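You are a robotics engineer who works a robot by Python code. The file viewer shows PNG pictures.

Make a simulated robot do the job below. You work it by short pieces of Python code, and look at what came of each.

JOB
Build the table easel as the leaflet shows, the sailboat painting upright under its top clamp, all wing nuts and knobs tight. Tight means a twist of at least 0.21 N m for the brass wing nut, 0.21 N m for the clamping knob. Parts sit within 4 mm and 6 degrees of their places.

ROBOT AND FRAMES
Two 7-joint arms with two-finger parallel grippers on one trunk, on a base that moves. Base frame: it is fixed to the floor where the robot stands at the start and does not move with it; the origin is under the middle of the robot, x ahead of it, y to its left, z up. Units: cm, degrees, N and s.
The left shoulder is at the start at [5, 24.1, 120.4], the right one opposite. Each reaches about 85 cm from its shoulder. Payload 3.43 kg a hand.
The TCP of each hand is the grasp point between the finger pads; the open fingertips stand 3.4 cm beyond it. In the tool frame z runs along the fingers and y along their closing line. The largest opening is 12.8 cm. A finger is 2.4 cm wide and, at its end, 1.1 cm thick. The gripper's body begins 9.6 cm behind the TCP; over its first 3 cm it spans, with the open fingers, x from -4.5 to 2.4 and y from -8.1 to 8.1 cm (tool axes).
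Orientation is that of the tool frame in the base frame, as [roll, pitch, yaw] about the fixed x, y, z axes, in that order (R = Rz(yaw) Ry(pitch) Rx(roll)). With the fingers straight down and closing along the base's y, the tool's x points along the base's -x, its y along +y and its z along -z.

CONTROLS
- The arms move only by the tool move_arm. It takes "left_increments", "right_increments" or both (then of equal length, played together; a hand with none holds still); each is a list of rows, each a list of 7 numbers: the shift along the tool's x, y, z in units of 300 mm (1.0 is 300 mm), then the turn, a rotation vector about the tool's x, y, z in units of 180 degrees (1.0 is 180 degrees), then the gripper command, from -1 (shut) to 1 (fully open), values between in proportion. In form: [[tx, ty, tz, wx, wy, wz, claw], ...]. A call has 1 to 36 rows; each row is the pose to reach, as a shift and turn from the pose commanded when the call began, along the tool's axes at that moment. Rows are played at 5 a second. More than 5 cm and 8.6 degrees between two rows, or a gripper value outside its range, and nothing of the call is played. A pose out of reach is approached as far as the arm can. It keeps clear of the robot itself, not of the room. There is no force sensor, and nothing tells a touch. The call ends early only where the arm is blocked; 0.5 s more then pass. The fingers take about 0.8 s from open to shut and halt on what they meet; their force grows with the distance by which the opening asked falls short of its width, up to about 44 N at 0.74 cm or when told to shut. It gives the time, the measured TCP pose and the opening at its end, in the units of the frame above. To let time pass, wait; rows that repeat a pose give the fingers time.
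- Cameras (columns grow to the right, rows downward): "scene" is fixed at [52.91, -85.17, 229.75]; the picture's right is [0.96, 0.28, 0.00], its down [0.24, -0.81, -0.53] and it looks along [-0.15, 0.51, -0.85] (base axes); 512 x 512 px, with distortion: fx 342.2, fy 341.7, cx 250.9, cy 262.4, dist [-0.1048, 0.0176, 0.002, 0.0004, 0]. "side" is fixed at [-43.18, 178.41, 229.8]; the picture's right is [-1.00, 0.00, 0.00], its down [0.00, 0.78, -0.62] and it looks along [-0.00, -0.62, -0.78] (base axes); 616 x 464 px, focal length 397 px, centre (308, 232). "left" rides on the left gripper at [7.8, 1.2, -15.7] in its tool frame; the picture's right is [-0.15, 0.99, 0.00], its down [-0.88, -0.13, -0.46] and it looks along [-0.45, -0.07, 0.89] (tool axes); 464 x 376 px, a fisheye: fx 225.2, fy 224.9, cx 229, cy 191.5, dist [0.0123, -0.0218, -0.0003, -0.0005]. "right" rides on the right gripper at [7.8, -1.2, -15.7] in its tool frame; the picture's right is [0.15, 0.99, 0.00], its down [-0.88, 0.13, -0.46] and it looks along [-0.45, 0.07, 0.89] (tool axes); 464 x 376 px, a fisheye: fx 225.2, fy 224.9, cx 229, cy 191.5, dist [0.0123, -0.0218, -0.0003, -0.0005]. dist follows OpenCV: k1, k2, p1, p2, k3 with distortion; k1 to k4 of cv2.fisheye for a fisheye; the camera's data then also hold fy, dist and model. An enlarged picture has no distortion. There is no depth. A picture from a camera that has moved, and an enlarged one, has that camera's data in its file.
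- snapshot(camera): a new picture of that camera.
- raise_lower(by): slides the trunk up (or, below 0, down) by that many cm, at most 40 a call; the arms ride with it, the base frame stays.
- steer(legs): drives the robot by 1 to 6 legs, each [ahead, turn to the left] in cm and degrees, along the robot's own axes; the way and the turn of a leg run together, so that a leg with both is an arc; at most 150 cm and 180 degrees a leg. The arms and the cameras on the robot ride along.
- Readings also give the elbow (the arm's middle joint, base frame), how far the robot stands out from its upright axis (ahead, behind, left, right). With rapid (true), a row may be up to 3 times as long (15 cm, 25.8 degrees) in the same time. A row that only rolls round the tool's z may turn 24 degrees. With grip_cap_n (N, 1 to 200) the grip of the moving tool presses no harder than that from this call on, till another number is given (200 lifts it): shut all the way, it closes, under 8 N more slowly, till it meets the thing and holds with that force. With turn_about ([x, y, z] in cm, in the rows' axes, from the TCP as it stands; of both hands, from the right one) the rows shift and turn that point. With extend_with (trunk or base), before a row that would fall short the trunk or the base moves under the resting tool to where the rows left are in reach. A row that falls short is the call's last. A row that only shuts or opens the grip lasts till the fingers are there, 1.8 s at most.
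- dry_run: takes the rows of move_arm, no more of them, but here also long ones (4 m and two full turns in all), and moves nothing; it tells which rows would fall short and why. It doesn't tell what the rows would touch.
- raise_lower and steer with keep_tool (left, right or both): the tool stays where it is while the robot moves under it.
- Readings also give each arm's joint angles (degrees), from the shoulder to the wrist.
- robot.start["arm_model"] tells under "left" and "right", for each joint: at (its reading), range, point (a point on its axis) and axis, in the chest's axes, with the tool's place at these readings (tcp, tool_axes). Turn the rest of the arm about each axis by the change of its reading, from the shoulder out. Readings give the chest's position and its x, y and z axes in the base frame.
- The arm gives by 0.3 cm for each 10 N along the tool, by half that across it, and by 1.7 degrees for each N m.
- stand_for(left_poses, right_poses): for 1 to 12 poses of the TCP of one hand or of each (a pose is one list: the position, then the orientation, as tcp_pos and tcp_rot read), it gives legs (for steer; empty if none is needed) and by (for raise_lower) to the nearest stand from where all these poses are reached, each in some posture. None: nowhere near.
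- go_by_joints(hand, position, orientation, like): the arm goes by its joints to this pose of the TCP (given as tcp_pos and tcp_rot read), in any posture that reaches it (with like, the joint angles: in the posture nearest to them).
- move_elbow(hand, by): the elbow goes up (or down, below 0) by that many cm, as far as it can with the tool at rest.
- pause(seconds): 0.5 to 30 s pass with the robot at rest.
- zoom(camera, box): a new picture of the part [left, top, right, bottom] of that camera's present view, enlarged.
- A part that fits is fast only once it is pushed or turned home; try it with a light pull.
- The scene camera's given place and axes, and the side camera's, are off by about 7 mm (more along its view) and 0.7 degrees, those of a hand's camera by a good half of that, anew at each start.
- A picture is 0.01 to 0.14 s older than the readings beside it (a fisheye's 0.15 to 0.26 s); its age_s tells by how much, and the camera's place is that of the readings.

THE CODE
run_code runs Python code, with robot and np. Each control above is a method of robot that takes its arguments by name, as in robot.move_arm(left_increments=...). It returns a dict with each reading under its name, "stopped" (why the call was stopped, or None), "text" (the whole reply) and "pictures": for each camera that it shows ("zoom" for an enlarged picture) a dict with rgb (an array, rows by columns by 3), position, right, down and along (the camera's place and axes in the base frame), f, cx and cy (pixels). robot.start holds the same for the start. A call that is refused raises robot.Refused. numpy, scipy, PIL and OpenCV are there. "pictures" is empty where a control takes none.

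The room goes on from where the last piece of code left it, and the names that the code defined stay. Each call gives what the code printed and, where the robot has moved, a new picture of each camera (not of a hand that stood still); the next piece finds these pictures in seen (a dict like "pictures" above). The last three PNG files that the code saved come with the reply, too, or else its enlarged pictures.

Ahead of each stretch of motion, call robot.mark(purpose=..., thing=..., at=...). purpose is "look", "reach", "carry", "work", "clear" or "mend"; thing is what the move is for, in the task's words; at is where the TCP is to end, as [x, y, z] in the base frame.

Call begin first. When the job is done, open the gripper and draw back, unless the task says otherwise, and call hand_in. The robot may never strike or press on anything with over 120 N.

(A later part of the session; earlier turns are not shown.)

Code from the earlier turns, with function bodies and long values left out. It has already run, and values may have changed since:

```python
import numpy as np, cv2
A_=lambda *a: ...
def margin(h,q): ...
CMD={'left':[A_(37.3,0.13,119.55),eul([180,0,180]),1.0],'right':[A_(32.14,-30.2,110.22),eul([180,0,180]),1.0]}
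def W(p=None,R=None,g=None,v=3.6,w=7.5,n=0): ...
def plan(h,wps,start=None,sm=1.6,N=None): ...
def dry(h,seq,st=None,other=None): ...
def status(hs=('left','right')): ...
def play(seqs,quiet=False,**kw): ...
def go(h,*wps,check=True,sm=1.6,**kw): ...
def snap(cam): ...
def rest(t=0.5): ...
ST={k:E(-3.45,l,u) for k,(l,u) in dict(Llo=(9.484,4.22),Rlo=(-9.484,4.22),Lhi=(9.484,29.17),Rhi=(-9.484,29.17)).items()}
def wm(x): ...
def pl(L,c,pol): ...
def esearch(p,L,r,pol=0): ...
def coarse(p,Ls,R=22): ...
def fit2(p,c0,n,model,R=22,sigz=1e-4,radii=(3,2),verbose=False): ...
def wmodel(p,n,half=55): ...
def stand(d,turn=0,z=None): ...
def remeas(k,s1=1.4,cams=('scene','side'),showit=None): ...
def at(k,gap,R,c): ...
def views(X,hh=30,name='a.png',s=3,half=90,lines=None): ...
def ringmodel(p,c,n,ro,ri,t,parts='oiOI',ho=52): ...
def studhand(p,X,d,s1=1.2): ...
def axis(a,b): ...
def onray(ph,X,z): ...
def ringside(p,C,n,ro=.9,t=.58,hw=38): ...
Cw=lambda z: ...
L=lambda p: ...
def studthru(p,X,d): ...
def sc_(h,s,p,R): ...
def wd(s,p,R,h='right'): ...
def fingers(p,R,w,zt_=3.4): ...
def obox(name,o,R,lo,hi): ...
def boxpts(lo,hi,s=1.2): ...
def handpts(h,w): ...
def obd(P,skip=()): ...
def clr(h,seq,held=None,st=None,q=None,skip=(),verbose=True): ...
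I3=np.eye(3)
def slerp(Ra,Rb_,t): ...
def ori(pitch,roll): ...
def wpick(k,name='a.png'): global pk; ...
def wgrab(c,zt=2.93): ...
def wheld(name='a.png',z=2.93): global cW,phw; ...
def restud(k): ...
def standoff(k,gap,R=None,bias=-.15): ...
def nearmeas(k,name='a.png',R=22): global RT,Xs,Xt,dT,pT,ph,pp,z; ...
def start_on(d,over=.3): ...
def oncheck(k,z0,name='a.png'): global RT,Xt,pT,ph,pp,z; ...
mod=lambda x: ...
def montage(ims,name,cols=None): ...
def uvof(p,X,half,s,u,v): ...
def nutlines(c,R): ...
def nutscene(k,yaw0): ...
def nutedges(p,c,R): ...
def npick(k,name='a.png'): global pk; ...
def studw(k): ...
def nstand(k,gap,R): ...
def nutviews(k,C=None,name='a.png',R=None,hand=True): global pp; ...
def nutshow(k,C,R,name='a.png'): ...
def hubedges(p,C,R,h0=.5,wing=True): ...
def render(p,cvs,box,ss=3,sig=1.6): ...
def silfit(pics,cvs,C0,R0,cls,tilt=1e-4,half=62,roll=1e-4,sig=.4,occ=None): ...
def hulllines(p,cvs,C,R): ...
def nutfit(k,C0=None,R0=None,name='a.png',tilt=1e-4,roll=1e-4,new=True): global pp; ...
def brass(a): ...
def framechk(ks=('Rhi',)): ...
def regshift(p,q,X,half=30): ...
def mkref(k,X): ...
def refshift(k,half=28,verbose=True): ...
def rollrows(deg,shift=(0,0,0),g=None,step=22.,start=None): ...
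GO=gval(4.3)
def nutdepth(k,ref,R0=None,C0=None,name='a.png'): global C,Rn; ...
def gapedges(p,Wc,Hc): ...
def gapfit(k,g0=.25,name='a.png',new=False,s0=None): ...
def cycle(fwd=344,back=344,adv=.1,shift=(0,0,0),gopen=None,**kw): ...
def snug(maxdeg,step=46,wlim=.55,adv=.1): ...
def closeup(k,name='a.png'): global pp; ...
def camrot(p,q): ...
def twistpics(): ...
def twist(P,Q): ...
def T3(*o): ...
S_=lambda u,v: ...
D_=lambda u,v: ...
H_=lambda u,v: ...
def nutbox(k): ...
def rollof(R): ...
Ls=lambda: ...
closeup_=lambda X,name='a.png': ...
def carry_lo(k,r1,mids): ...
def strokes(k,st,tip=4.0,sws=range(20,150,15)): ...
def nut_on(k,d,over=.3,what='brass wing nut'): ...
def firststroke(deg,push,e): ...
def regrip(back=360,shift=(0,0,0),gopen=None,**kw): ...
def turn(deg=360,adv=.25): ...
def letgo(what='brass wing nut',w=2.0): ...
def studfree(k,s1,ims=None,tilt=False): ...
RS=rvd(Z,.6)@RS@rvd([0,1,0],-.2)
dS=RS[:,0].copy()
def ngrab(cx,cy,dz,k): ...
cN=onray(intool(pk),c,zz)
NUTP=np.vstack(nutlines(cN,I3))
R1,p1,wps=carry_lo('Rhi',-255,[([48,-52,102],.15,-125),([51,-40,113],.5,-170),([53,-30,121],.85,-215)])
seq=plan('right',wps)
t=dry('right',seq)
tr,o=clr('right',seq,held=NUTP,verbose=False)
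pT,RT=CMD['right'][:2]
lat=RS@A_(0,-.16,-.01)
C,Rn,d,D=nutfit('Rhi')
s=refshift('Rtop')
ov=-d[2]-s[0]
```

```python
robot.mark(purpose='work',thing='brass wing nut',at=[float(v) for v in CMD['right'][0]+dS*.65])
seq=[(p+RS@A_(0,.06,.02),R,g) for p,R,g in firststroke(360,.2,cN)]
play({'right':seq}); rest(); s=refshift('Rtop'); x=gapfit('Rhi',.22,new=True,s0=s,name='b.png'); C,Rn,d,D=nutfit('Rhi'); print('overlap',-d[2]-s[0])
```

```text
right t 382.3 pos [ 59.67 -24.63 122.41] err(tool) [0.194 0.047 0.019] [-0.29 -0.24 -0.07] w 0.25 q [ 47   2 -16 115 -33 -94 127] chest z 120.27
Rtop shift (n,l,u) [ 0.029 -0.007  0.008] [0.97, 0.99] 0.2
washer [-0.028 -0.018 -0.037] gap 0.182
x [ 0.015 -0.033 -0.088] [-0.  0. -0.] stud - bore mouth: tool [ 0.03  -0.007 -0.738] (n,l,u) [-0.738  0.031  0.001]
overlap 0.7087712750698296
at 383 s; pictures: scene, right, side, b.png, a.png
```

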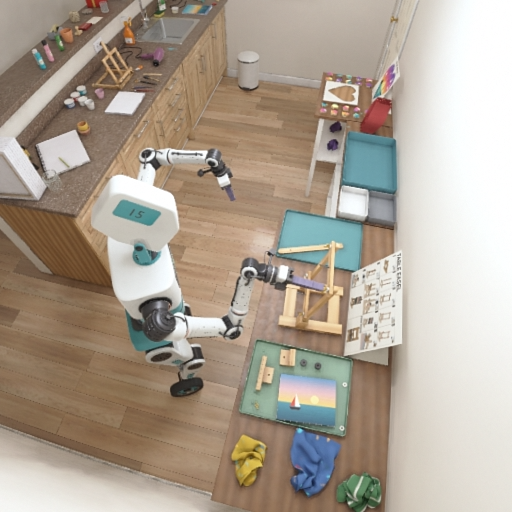

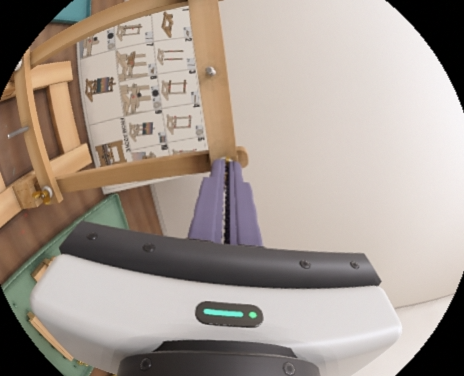

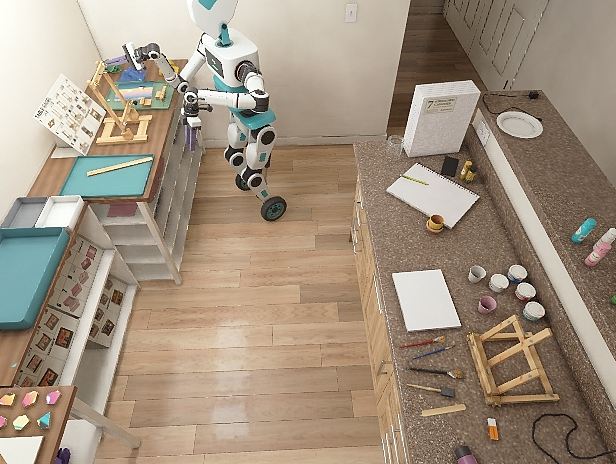

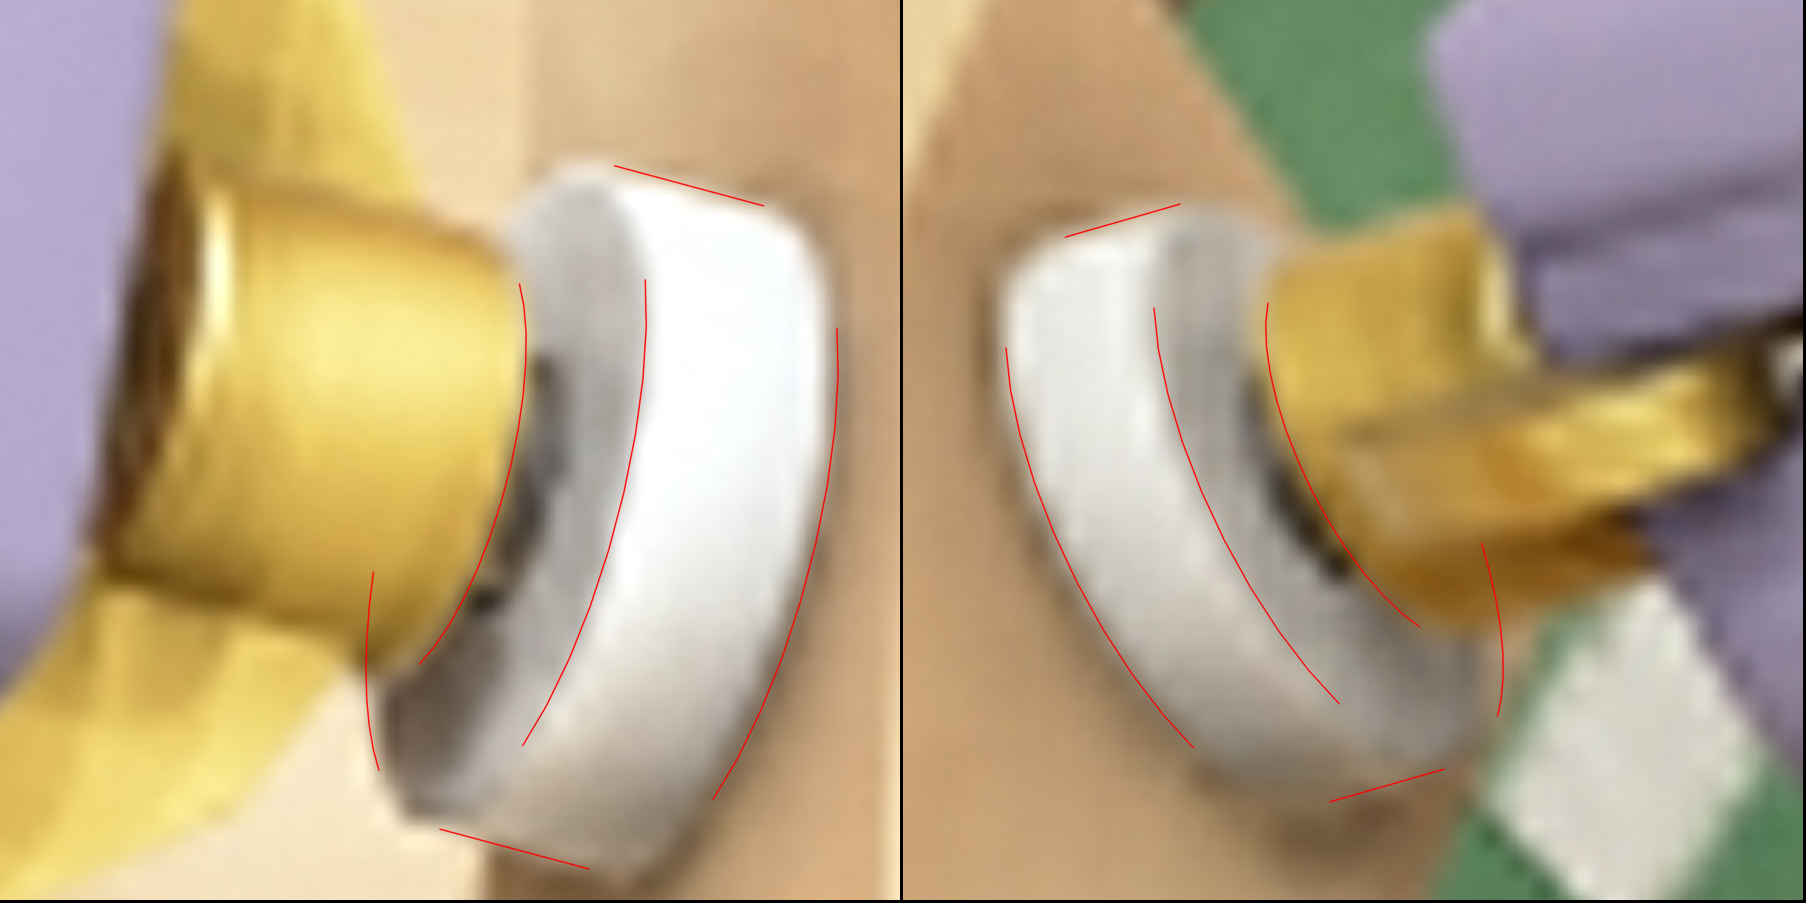

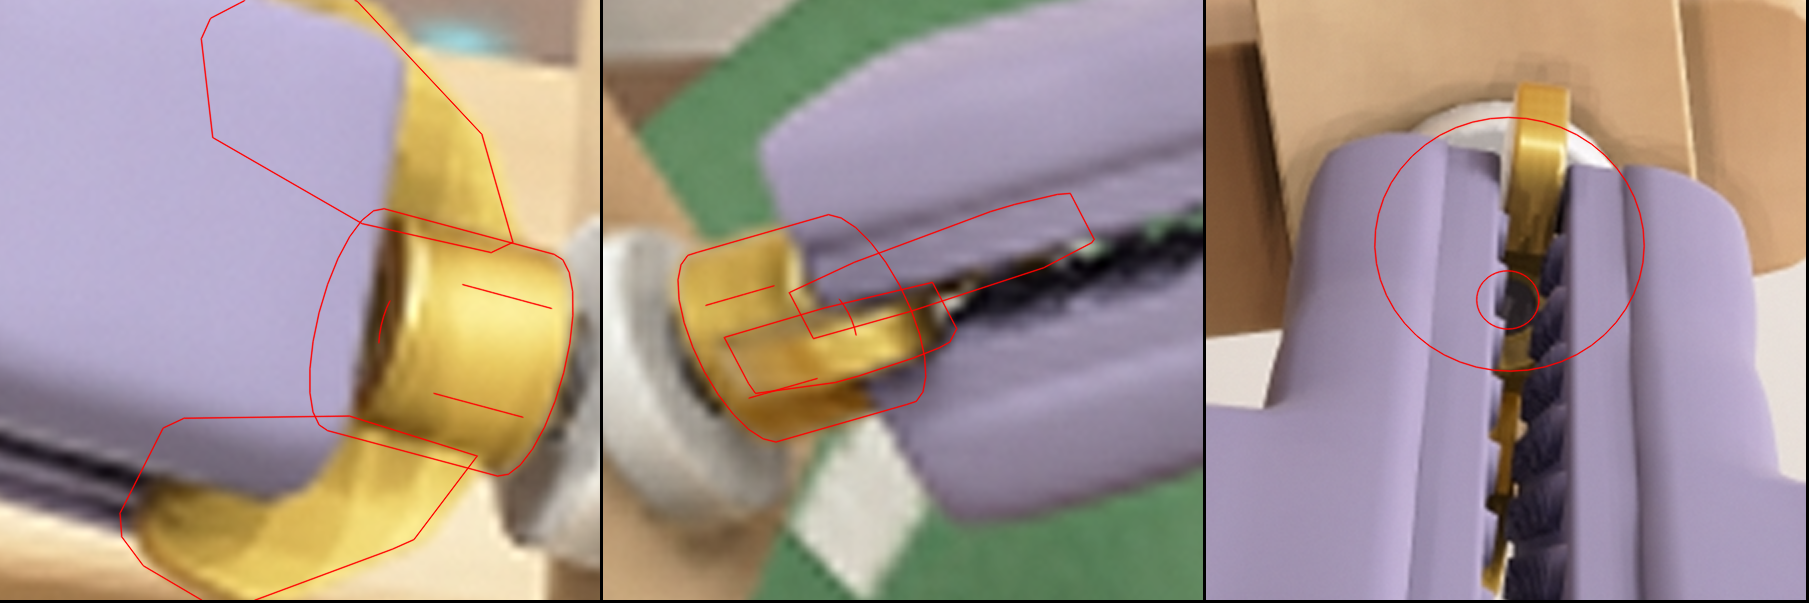

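```python
for i in range(2):
    w_=regrip(shift=dS*(.08 if i==0 else 0))
    if w_>.5: break
    w_=turn(adv=.09); rest(); s=refshift('Rtop'); x=gapfit('Rhi',.08-.1*i,new=True,s0=s,name='b.png')
    if w_>.5: break
closeup('Rhi')
```

```text
right t 389.6 pos [ 59.59 -24.87 122.24] err(tool) [-0.078 -0.075 -0.125] [-0.11  0.11  0.15] w 0.22 q [ 115   44 -106  115   30  -95 -158] chest z 120.24
right t 393.3 pos [ 59.8  -24.73 122.25] err(tool) [ 0.052 -0.049  0.   ] [-0.19 -0.22  0.02] w 0.27 q [ 47   2 -15 114 -32 -94 127] chest z 120.29
Rtop shift (n,l,u) [ 0.123 -0.026  0.016] [0.96, 0.98] 0.2
washer [-0.062 -0.021 -0.033] gap 0.059
right t 400.5 pos [ 59.87 -24.84 122.32] err(tool) [-0.04   0.06   0.042] [-0.14 -0.05 -0.12] w 0.24 q [ 115   43 -106  114   30  -95 -158] chest z 120.24
right t 404.2 pos [ 60.   -24.74 122.19] err(tool) [ 0.019 -0.056  0.117] [-0.04 -0.05 -0.12] w 0.25 q [ 48   3 -16 114 -31 -94 127] chest z 120.21
Rtop shift (n,l,u) [ 0.029 -0.027  0.009] [0.97, 0.98] 0.2
washer [-0.021 -0.018 -0.035] gap -0.149
at 405 s; pictures: scene, right, side, b.png, a.png
```

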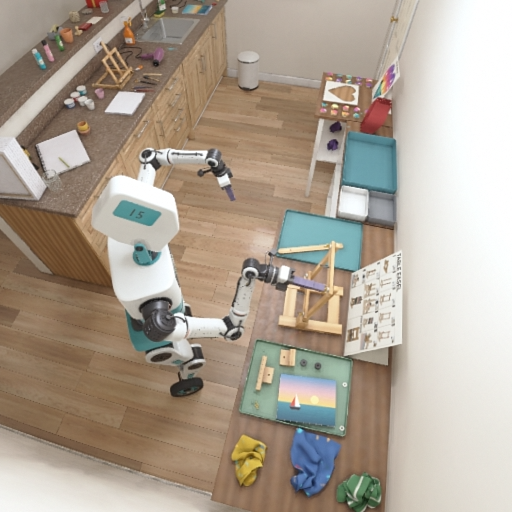

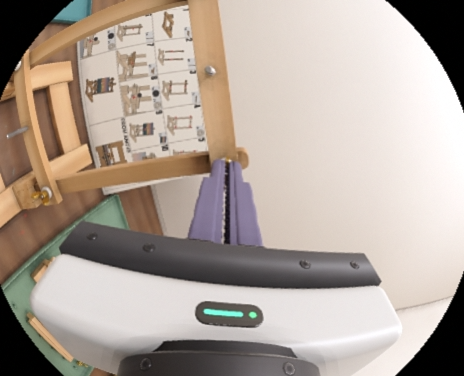

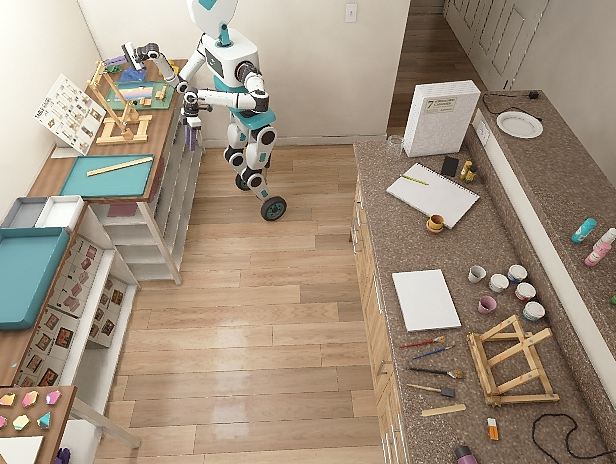

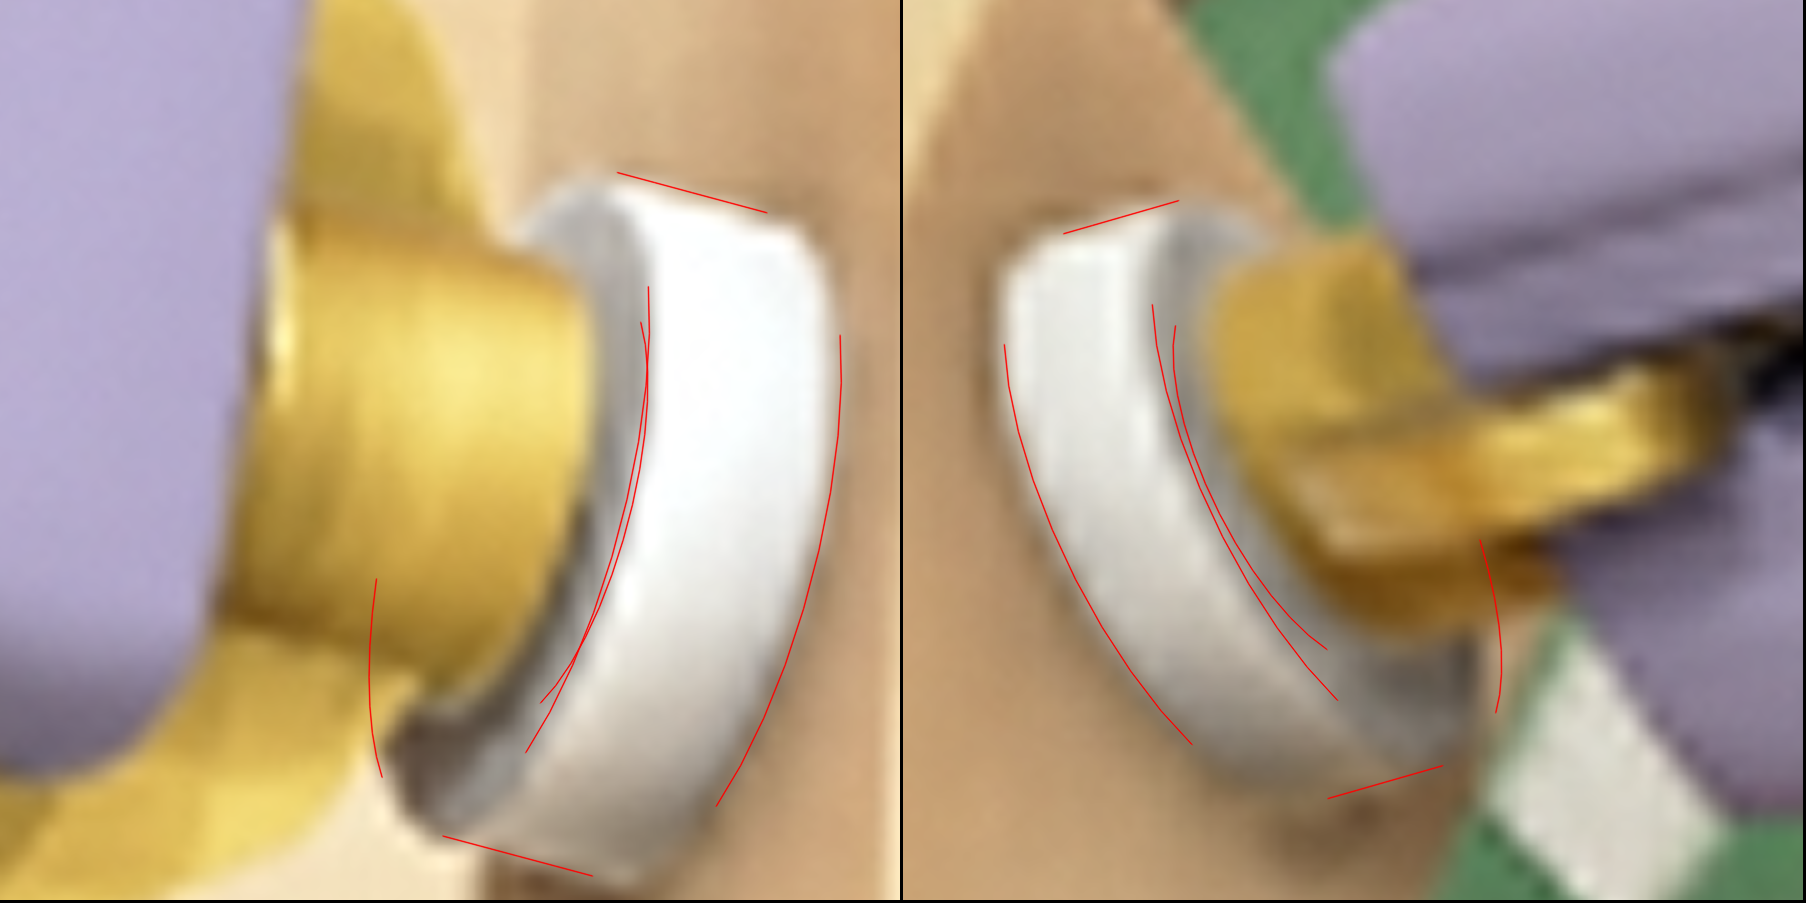

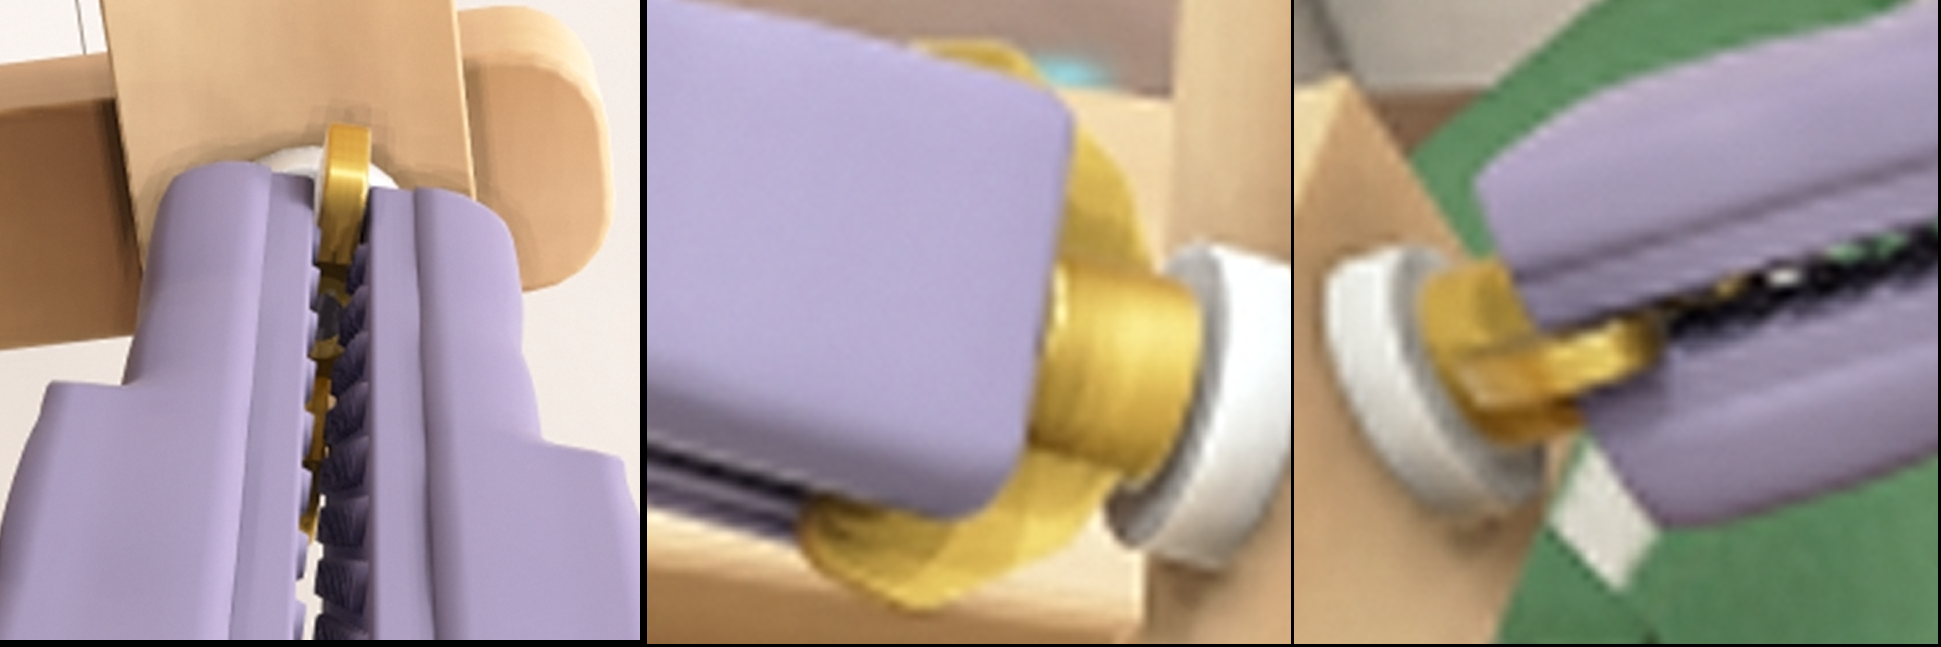

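```python
import inspect
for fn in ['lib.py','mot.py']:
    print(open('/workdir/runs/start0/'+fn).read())
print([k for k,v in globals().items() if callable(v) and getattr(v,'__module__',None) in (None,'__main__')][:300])
snap('scene') if False else None
ps=robot.snapshot(camera='scene')['pictures']['scene']; p2=robot.snapshot(camera='side')['pictures']['side']
from PIL import Image
montage([np.array(Image.fromarray(ps['rgb']).resize((900,900))),np.array(Image.fromarray(p2['rgb']).resize((1078,812)))],'a.png')
```

```text
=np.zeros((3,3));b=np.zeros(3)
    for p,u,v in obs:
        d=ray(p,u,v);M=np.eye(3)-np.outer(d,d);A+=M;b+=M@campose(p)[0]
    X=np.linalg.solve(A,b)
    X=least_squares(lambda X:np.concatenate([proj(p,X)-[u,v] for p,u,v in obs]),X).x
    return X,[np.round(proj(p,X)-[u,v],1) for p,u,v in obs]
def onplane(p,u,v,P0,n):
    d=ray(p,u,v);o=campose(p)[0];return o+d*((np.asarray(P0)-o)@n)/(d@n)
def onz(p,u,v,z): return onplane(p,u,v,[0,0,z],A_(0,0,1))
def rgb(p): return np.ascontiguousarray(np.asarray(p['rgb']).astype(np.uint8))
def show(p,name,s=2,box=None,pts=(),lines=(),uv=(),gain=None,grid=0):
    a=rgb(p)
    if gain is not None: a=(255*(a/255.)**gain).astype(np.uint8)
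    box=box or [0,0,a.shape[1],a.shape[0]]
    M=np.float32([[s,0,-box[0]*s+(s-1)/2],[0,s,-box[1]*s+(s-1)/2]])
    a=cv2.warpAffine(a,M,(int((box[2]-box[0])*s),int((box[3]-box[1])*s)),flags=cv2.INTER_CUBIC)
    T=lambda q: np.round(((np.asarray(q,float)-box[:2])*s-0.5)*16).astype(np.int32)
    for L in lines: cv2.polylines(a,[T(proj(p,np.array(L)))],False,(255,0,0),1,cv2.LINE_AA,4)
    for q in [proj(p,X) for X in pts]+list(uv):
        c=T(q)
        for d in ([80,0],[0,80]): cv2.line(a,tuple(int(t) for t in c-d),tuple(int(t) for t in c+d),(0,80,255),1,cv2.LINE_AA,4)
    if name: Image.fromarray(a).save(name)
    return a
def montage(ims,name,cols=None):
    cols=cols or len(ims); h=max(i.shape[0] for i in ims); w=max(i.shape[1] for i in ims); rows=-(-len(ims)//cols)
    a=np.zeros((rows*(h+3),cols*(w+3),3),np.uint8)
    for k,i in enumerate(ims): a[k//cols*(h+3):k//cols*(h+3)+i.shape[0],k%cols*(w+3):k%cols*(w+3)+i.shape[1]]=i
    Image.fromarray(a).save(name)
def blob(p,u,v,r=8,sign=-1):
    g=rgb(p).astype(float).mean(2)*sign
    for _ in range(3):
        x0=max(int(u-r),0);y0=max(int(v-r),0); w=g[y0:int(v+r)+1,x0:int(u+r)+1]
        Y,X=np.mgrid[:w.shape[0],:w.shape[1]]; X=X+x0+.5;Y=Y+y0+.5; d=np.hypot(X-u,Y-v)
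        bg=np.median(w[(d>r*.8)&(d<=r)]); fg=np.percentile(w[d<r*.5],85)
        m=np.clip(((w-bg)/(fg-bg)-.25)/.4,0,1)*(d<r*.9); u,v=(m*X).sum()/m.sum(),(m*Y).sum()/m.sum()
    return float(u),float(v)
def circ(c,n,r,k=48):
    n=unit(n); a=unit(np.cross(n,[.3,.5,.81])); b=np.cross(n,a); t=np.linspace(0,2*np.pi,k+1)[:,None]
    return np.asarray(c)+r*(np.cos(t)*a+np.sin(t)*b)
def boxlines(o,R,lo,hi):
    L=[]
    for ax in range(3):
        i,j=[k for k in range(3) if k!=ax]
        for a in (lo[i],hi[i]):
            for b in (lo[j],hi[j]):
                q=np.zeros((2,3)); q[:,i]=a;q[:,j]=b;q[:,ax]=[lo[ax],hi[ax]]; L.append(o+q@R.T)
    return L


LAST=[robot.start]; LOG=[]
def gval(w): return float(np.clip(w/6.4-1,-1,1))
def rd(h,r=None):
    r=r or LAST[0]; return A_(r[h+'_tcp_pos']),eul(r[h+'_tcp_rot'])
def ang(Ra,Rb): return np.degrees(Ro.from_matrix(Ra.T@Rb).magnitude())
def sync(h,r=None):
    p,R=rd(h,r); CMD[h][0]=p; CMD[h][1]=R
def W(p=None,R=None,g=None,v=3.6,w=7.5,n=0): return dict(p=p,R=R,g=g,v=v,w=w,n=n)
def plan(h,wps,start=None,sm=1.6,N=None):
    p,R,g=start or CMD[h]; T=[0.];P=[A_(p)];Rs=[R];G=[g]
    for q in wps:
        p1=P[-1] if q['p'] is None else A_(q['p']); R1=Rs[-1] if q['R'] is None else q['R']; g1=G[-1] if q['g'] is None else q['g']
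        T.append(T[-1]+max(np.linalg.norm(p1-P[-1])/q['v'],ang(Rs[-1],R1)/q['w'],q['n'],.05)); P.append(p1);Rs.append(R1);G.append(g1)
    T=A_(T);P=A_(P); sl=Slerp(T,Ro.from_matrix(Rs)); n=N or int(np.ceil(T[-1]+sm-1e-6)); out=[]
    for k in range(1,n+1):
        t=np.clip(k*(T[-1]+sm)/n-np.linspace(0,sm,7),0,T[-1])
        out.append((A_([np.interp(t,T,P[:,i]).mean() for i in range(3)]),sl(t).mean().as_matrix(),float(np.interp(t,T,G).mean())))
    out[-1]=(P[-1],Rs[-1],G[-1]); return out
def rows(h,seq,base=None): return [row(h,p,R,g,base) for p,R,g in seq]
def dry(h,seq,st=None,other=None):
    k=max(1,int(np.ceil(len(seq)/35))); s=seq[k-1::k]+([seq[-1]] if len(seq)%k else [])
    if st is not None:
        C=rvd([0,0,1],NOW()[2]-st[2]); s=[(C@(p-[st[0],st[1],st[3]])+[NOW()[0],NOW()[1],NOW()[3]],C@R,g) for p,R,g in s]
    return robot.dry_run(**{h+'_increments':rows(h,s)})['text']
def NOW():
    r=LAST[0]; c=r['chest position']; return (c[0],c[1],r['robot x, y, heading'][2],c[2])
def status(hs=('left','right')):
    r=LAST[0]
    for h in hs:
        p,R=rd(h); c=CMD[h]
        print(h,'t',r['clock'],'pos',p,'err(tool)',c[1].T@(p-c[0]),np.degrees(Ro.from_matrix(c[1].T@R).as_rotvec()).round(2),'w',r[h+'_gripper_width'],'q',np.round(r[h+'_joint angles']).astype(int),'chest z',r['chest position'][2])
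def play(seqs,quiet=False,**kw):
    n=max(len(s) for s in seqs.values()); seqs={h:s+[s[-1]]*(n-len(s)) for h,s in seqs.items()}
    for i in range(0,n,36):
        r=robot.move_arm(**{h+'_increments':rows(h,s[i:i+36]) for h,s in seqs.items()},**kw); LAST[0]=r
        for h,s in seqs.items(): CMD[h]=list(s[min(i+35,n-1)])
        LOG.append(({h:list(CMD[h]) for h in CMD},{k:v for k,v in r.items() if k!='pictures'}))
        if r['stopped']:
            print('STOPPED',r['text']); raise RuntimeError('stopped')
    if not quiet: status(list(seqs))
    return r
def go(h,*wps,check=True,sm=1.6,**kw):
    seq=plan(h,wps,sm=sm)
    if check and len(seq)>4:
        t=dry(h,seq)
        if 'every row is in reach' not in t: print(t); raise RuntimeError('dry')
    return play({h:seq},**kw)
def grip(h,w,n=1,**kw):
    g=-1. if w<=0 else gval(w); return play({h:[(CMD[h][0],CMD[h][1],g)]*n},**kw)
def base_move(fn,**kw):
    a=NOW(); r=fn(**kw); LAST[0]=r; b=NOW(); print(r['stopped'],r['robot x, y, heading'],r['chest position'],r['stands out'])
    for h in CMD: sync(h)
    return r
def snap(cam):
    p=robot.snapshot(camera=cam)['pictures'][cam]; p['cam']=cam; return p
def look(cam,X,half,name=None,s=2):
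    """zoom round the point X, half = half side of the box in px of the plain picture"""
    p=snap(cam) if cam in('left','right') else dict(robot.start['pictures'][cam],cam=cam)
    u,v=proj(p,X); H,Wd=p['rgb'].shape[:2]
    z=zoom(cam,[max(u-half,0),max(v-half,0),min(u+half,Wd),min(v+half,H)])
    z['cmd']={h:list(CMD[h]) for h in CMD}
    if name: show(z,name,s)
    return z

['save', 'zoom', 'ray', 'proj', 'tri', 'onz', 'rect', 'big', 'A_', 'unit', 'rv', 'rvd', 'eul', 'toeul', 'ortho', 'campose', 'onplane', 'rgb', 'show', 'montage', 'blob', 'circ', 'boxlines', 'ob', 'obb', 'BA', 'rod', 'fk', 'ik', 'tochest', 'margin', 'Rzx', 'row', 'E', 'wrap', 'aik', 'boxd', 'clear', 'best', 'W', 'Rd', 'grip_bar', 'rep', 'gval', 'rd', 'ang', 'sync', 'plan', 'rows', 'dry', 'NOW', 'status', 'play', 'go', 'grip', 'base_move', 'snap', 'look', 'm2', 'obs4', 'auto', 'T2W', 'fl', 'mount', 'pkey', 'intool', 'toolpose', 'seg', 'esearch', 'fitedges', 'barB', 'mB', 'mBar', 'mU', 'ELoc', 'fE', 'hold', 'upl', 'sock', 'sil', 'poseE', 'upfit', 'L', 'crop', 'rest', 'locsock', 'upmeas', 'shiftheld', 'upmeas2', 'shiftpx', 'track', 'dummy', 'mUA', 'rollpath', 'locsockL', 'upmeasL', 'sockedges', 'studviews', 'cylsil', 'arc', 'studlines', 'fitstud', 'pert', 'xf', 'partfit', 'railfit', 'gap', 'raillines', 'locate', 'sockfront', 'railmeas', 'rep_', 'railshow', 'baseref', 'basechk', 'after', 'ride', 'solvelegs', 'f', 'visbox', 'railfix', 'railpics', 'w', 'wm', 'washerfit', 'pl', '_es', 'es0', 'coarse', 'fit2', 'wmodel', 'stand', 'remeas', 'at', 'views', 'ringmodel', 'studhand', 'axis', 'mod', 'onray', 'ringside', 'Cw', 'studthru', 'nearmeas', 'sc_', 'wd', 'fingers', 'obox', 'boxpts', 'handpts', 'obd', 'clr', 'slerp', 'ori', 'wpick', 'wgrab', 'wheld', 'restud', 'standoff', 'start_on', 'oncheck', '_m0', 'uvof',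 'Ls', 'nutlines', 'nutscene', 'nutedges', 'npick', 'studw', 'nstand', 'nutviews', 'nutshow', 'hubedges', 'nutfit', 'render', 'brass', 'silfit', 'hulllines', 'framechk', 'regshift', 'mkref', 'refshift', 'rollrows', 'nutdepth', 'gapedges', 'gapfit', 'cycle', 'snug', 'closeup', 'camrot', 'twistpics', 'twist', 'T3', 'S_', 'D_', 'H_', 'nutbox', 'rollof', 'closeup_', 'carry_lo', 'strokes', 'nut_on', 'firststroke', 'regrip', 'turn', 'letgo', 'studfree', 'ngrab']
at 405 s; pictures: a.png
```

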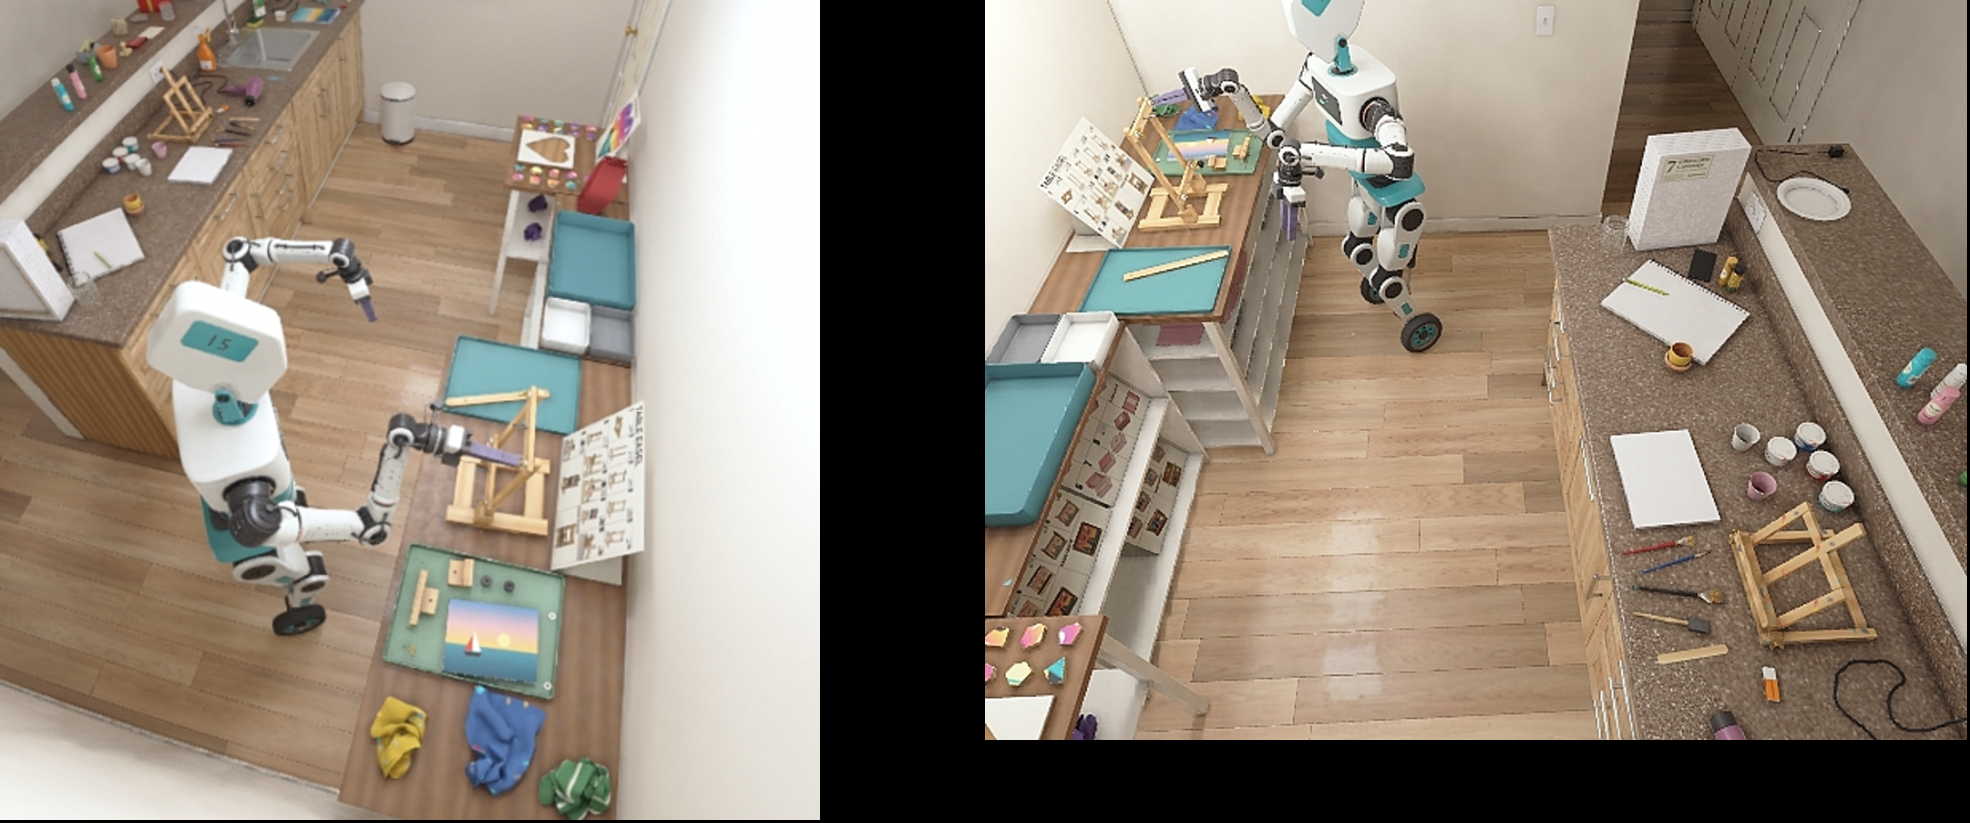

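```python
print(ST,RS,dS,GO)
status()
closeup('Rhi')
```

```text
{'Llo': array([56.126, -6.101, 97.114]), 'Rlo': array([ 58.051, -24.885,  97.142]), 'Lhi': array([ 61.563,  -5.531, 121.467]), 'Rhi': array([ 63.444, -24.326, 121.464]), 'Clo': array([ 54.606, -15.702,  97.603]), 'Chi': array([ 60.071, -15.225, 121.92 ])} [[ 0.971 -0.099  0.219]
 [ 0.097  0.995  0.022]
 [-0.22   0.     0.976]] [ 0.971  0.097 -0.22 ] -0.3281250000000001
left t 404.7 pos [ 12.66  23.2  107.92] err(tool) [ 0.157 -0.038 -0.053] [ 0.07  0.   -0.1 ] w 4.17 q [ 117   70 -104  103   94  -86   30] chest z 120.2
right t 404.7 pos [ 60.   -24.73 122.19] err(tool) [ 0.029 -0.058  0.118] [-0.04 -0.05 -0.12] w 0.25 q [ 48   3 -16 114 -32 -94 128] chest z 120.2
at 405 s; pictures: a.png
```

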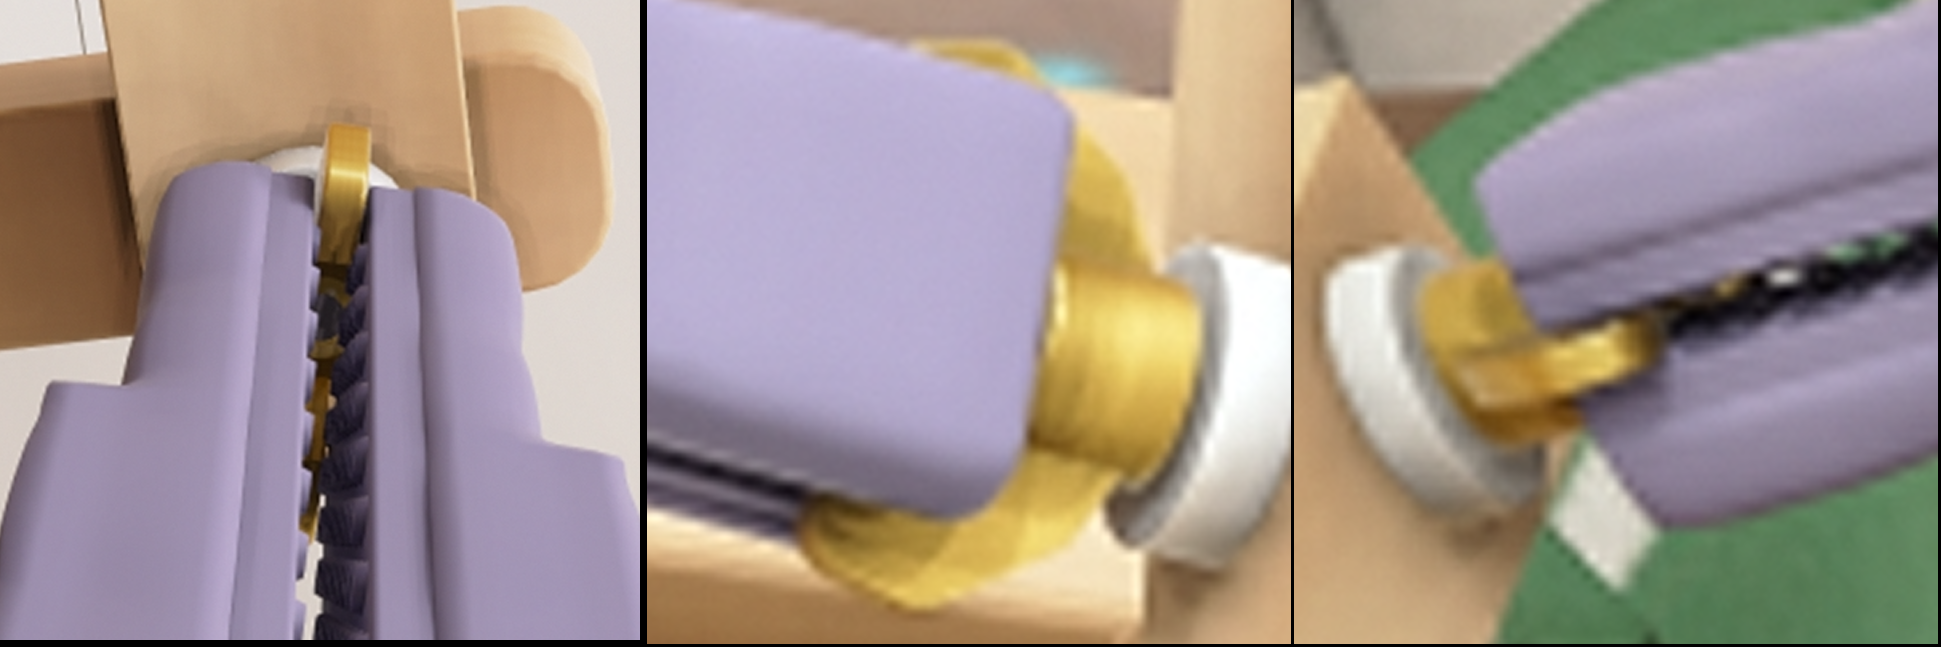

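```python
robot.mark(purpose='work',thing='brass wing nut',at=[float(v) for v in CMD['right'][0]])
w=regrip(shift=-dS*.04)
print(w)
if w<0.5:
    w=turn(184,adv=.04); print(w)
    if w<.5:
        print(snug(176,step=44,adv=.08))
closeup('Rhi')
```

```text
right t 411.4 pos [ 59.77 -24.82 122.23] err(tool) [-0.039 -0.054 -0.083] [-0.49  0.14 -0.16] w 0.26 q [ 116   43 -107  114   30  -95 -158] chest z 120.15
0.26
right t 413.5 pos [ 59.87 -24.84 122.36] err(tool) [ 0.023 -0.099 -0.057] [ 0.03  0.06 -0.  ] w 0.26 q [  77   40  -60  114    7 -105   -3] chest z 119.93
0.26
44 w 0.26 roll err 0.22 q7 31 t 414.4
88 w 0.26 roll err 0.47 q7 64 t 415.2
132 w 0.26 roll err 0.2 q7 96 t 416.5
176 w 0.26 roll err 0.1 q7 128 t 417.3
(False, 176)
at 417 s; pictures: scene, side, a.png
```

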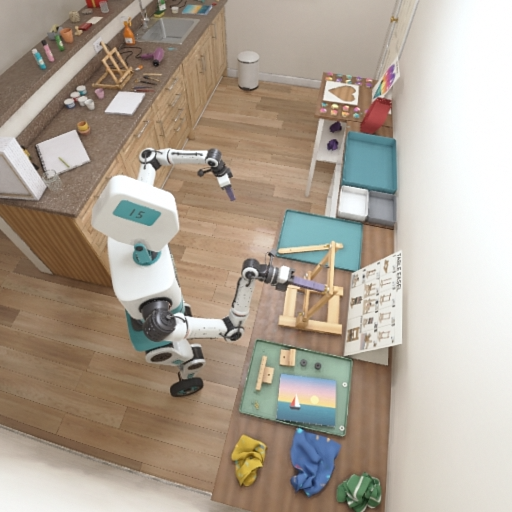

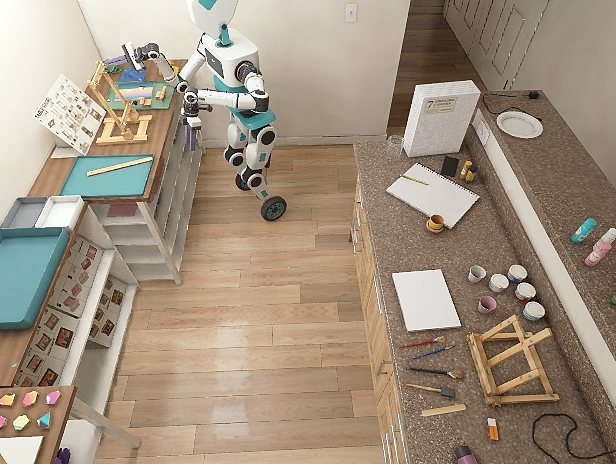

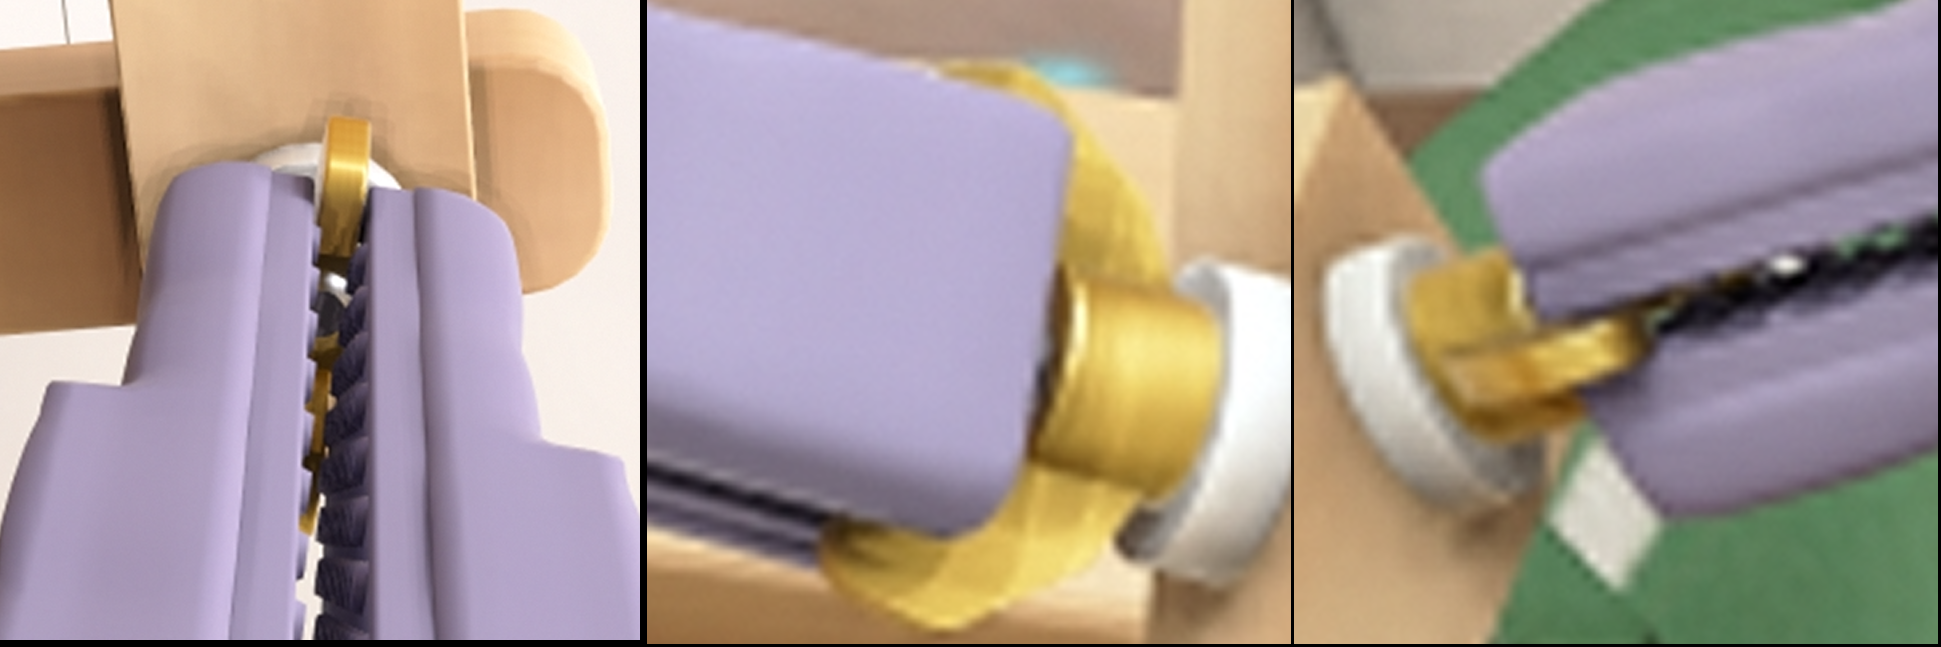

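```python
print(robot.start['arm_model']['right']['joints'][6] if 'joints' in robot.start['arm_model']['right'] else robot.start['arm_model']['right'])
s=refshift('Rtop')
x=gapfit('Rhi',0.0,new=True,s0=s)
```

```text
{'at': [-14.06, 118.11, 32.14, 126.89, -58.9, 85.69, -132.89], 'range': [[-66.0, 170.0], [-23.0, 147.0], [-147.0, 147.0], [2.0, 144.0], [-164.0, 164.0], [-115.0, 115.0], [-172.0, 172.0]], 'point': [[5.0, -17.68, 0.0], [5.0, -24.12, 0.0], [6.06, -32.32, 4.25], [10.42, -50.96, 14.67], [18.25, -45.06, 14.98], [32.11, -30.17, 13.45], [32.11, -30.17, 7.95]], 'axis': [[0.0, -1.0, 0.0], [-0.97, 0.0, 0.243], [0.1145, -0.8821, 0.457], [-0.3345, 0.3989, 0.8538], [0.6794, 0.7299, -0.0748], [-0.732, 0.6813, -0.0002], [0.0003, 0.0, -1.0]], 'slides': [False, False, False, False, False, False, False], 'tcp': [32.12, -30.17, -10.15], 'tool_axes': [[-1.0, 0.001, -0.0003], [0.001, 1.0, 0.0], [0.0003, 0.0, -1.0]]}
Rtop shift (n,l,u) [ 0.035 -0.075  0.036] [0.85, 0.98] 0.4
washer [ 0.014 -0.083 -0.056] gap -0.132
at 417 s; pictures: a.png
```

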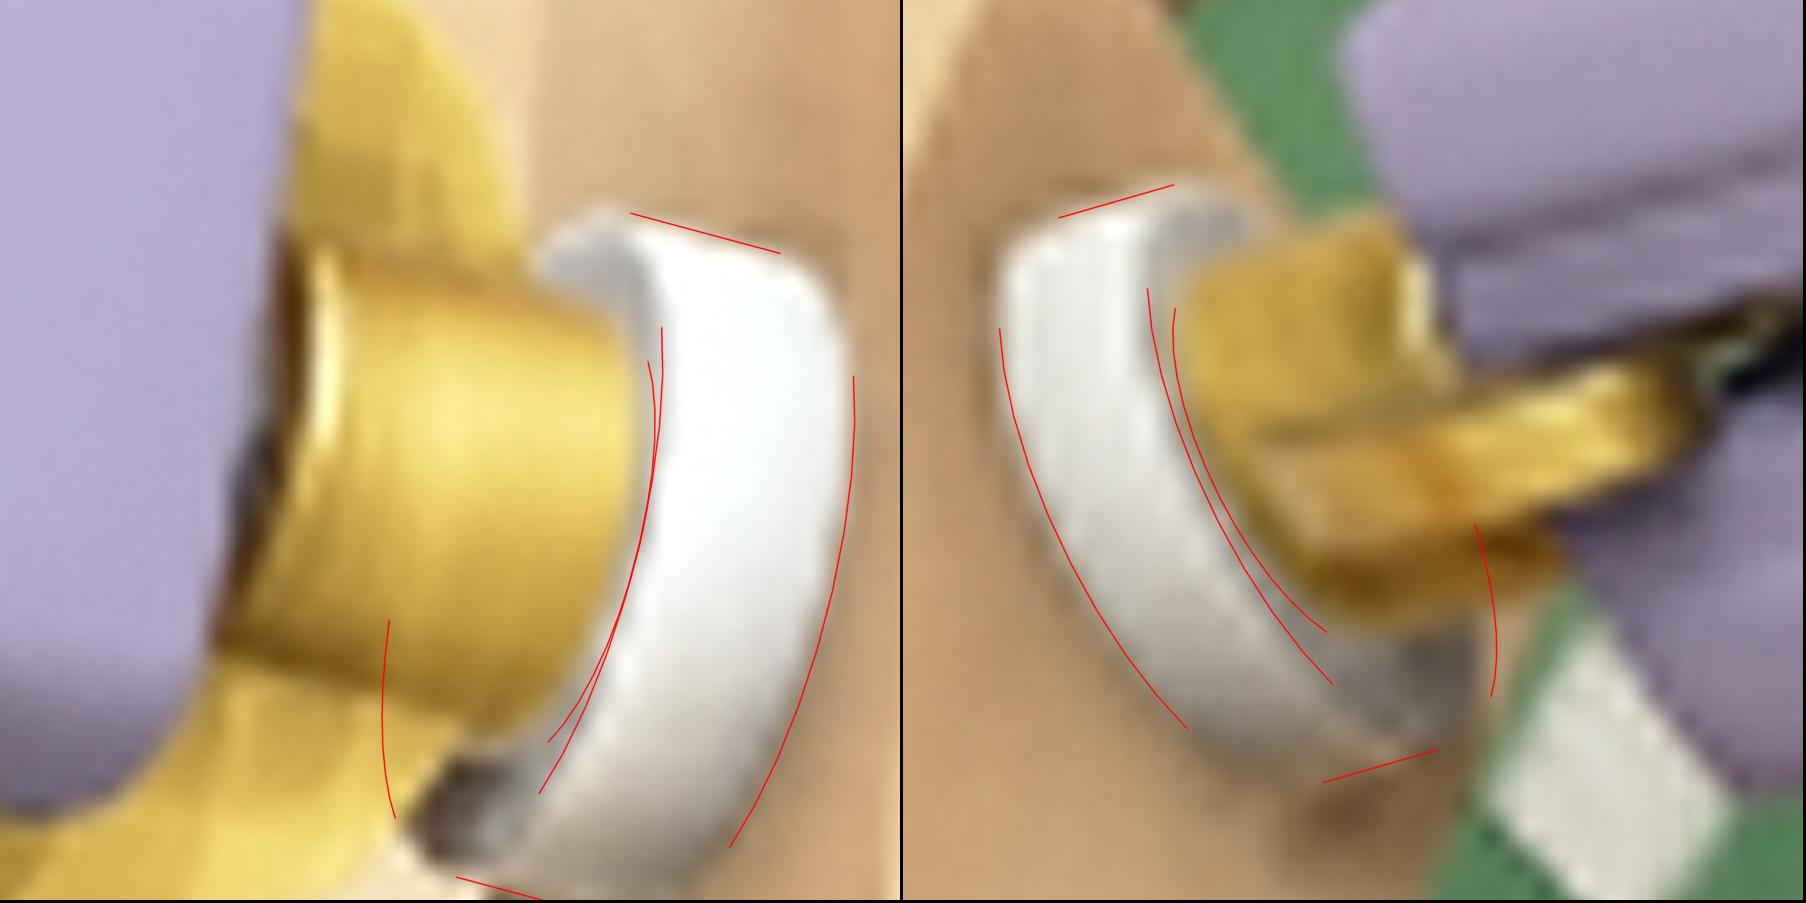

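```python
w=regrip(180,shift=dS*.0)
print(w)
if w<0.5:
    print(snug(210,step=42,adv=.08))
closeup('Rhi')
```

```text
right t 422.3 pos [ 60.04 -24.87 122.24] err(tool) [ 0.096 -0.032  0.093] [0.01 0.31 0.05] w 0.24 q [  77   40  -60  114    7 -105   -6] chest z 120.19
0.24
42 w 0.26 roll err -0.21 q7 26 t 423.3
84 w 0.33 roll err -0.83 q7 57 t 424.5
126 w 0.79 roll err -0.58 q7 88 t 425.5
(True, 126)
at 426 s; pictures: scene, right, side, a.png
```

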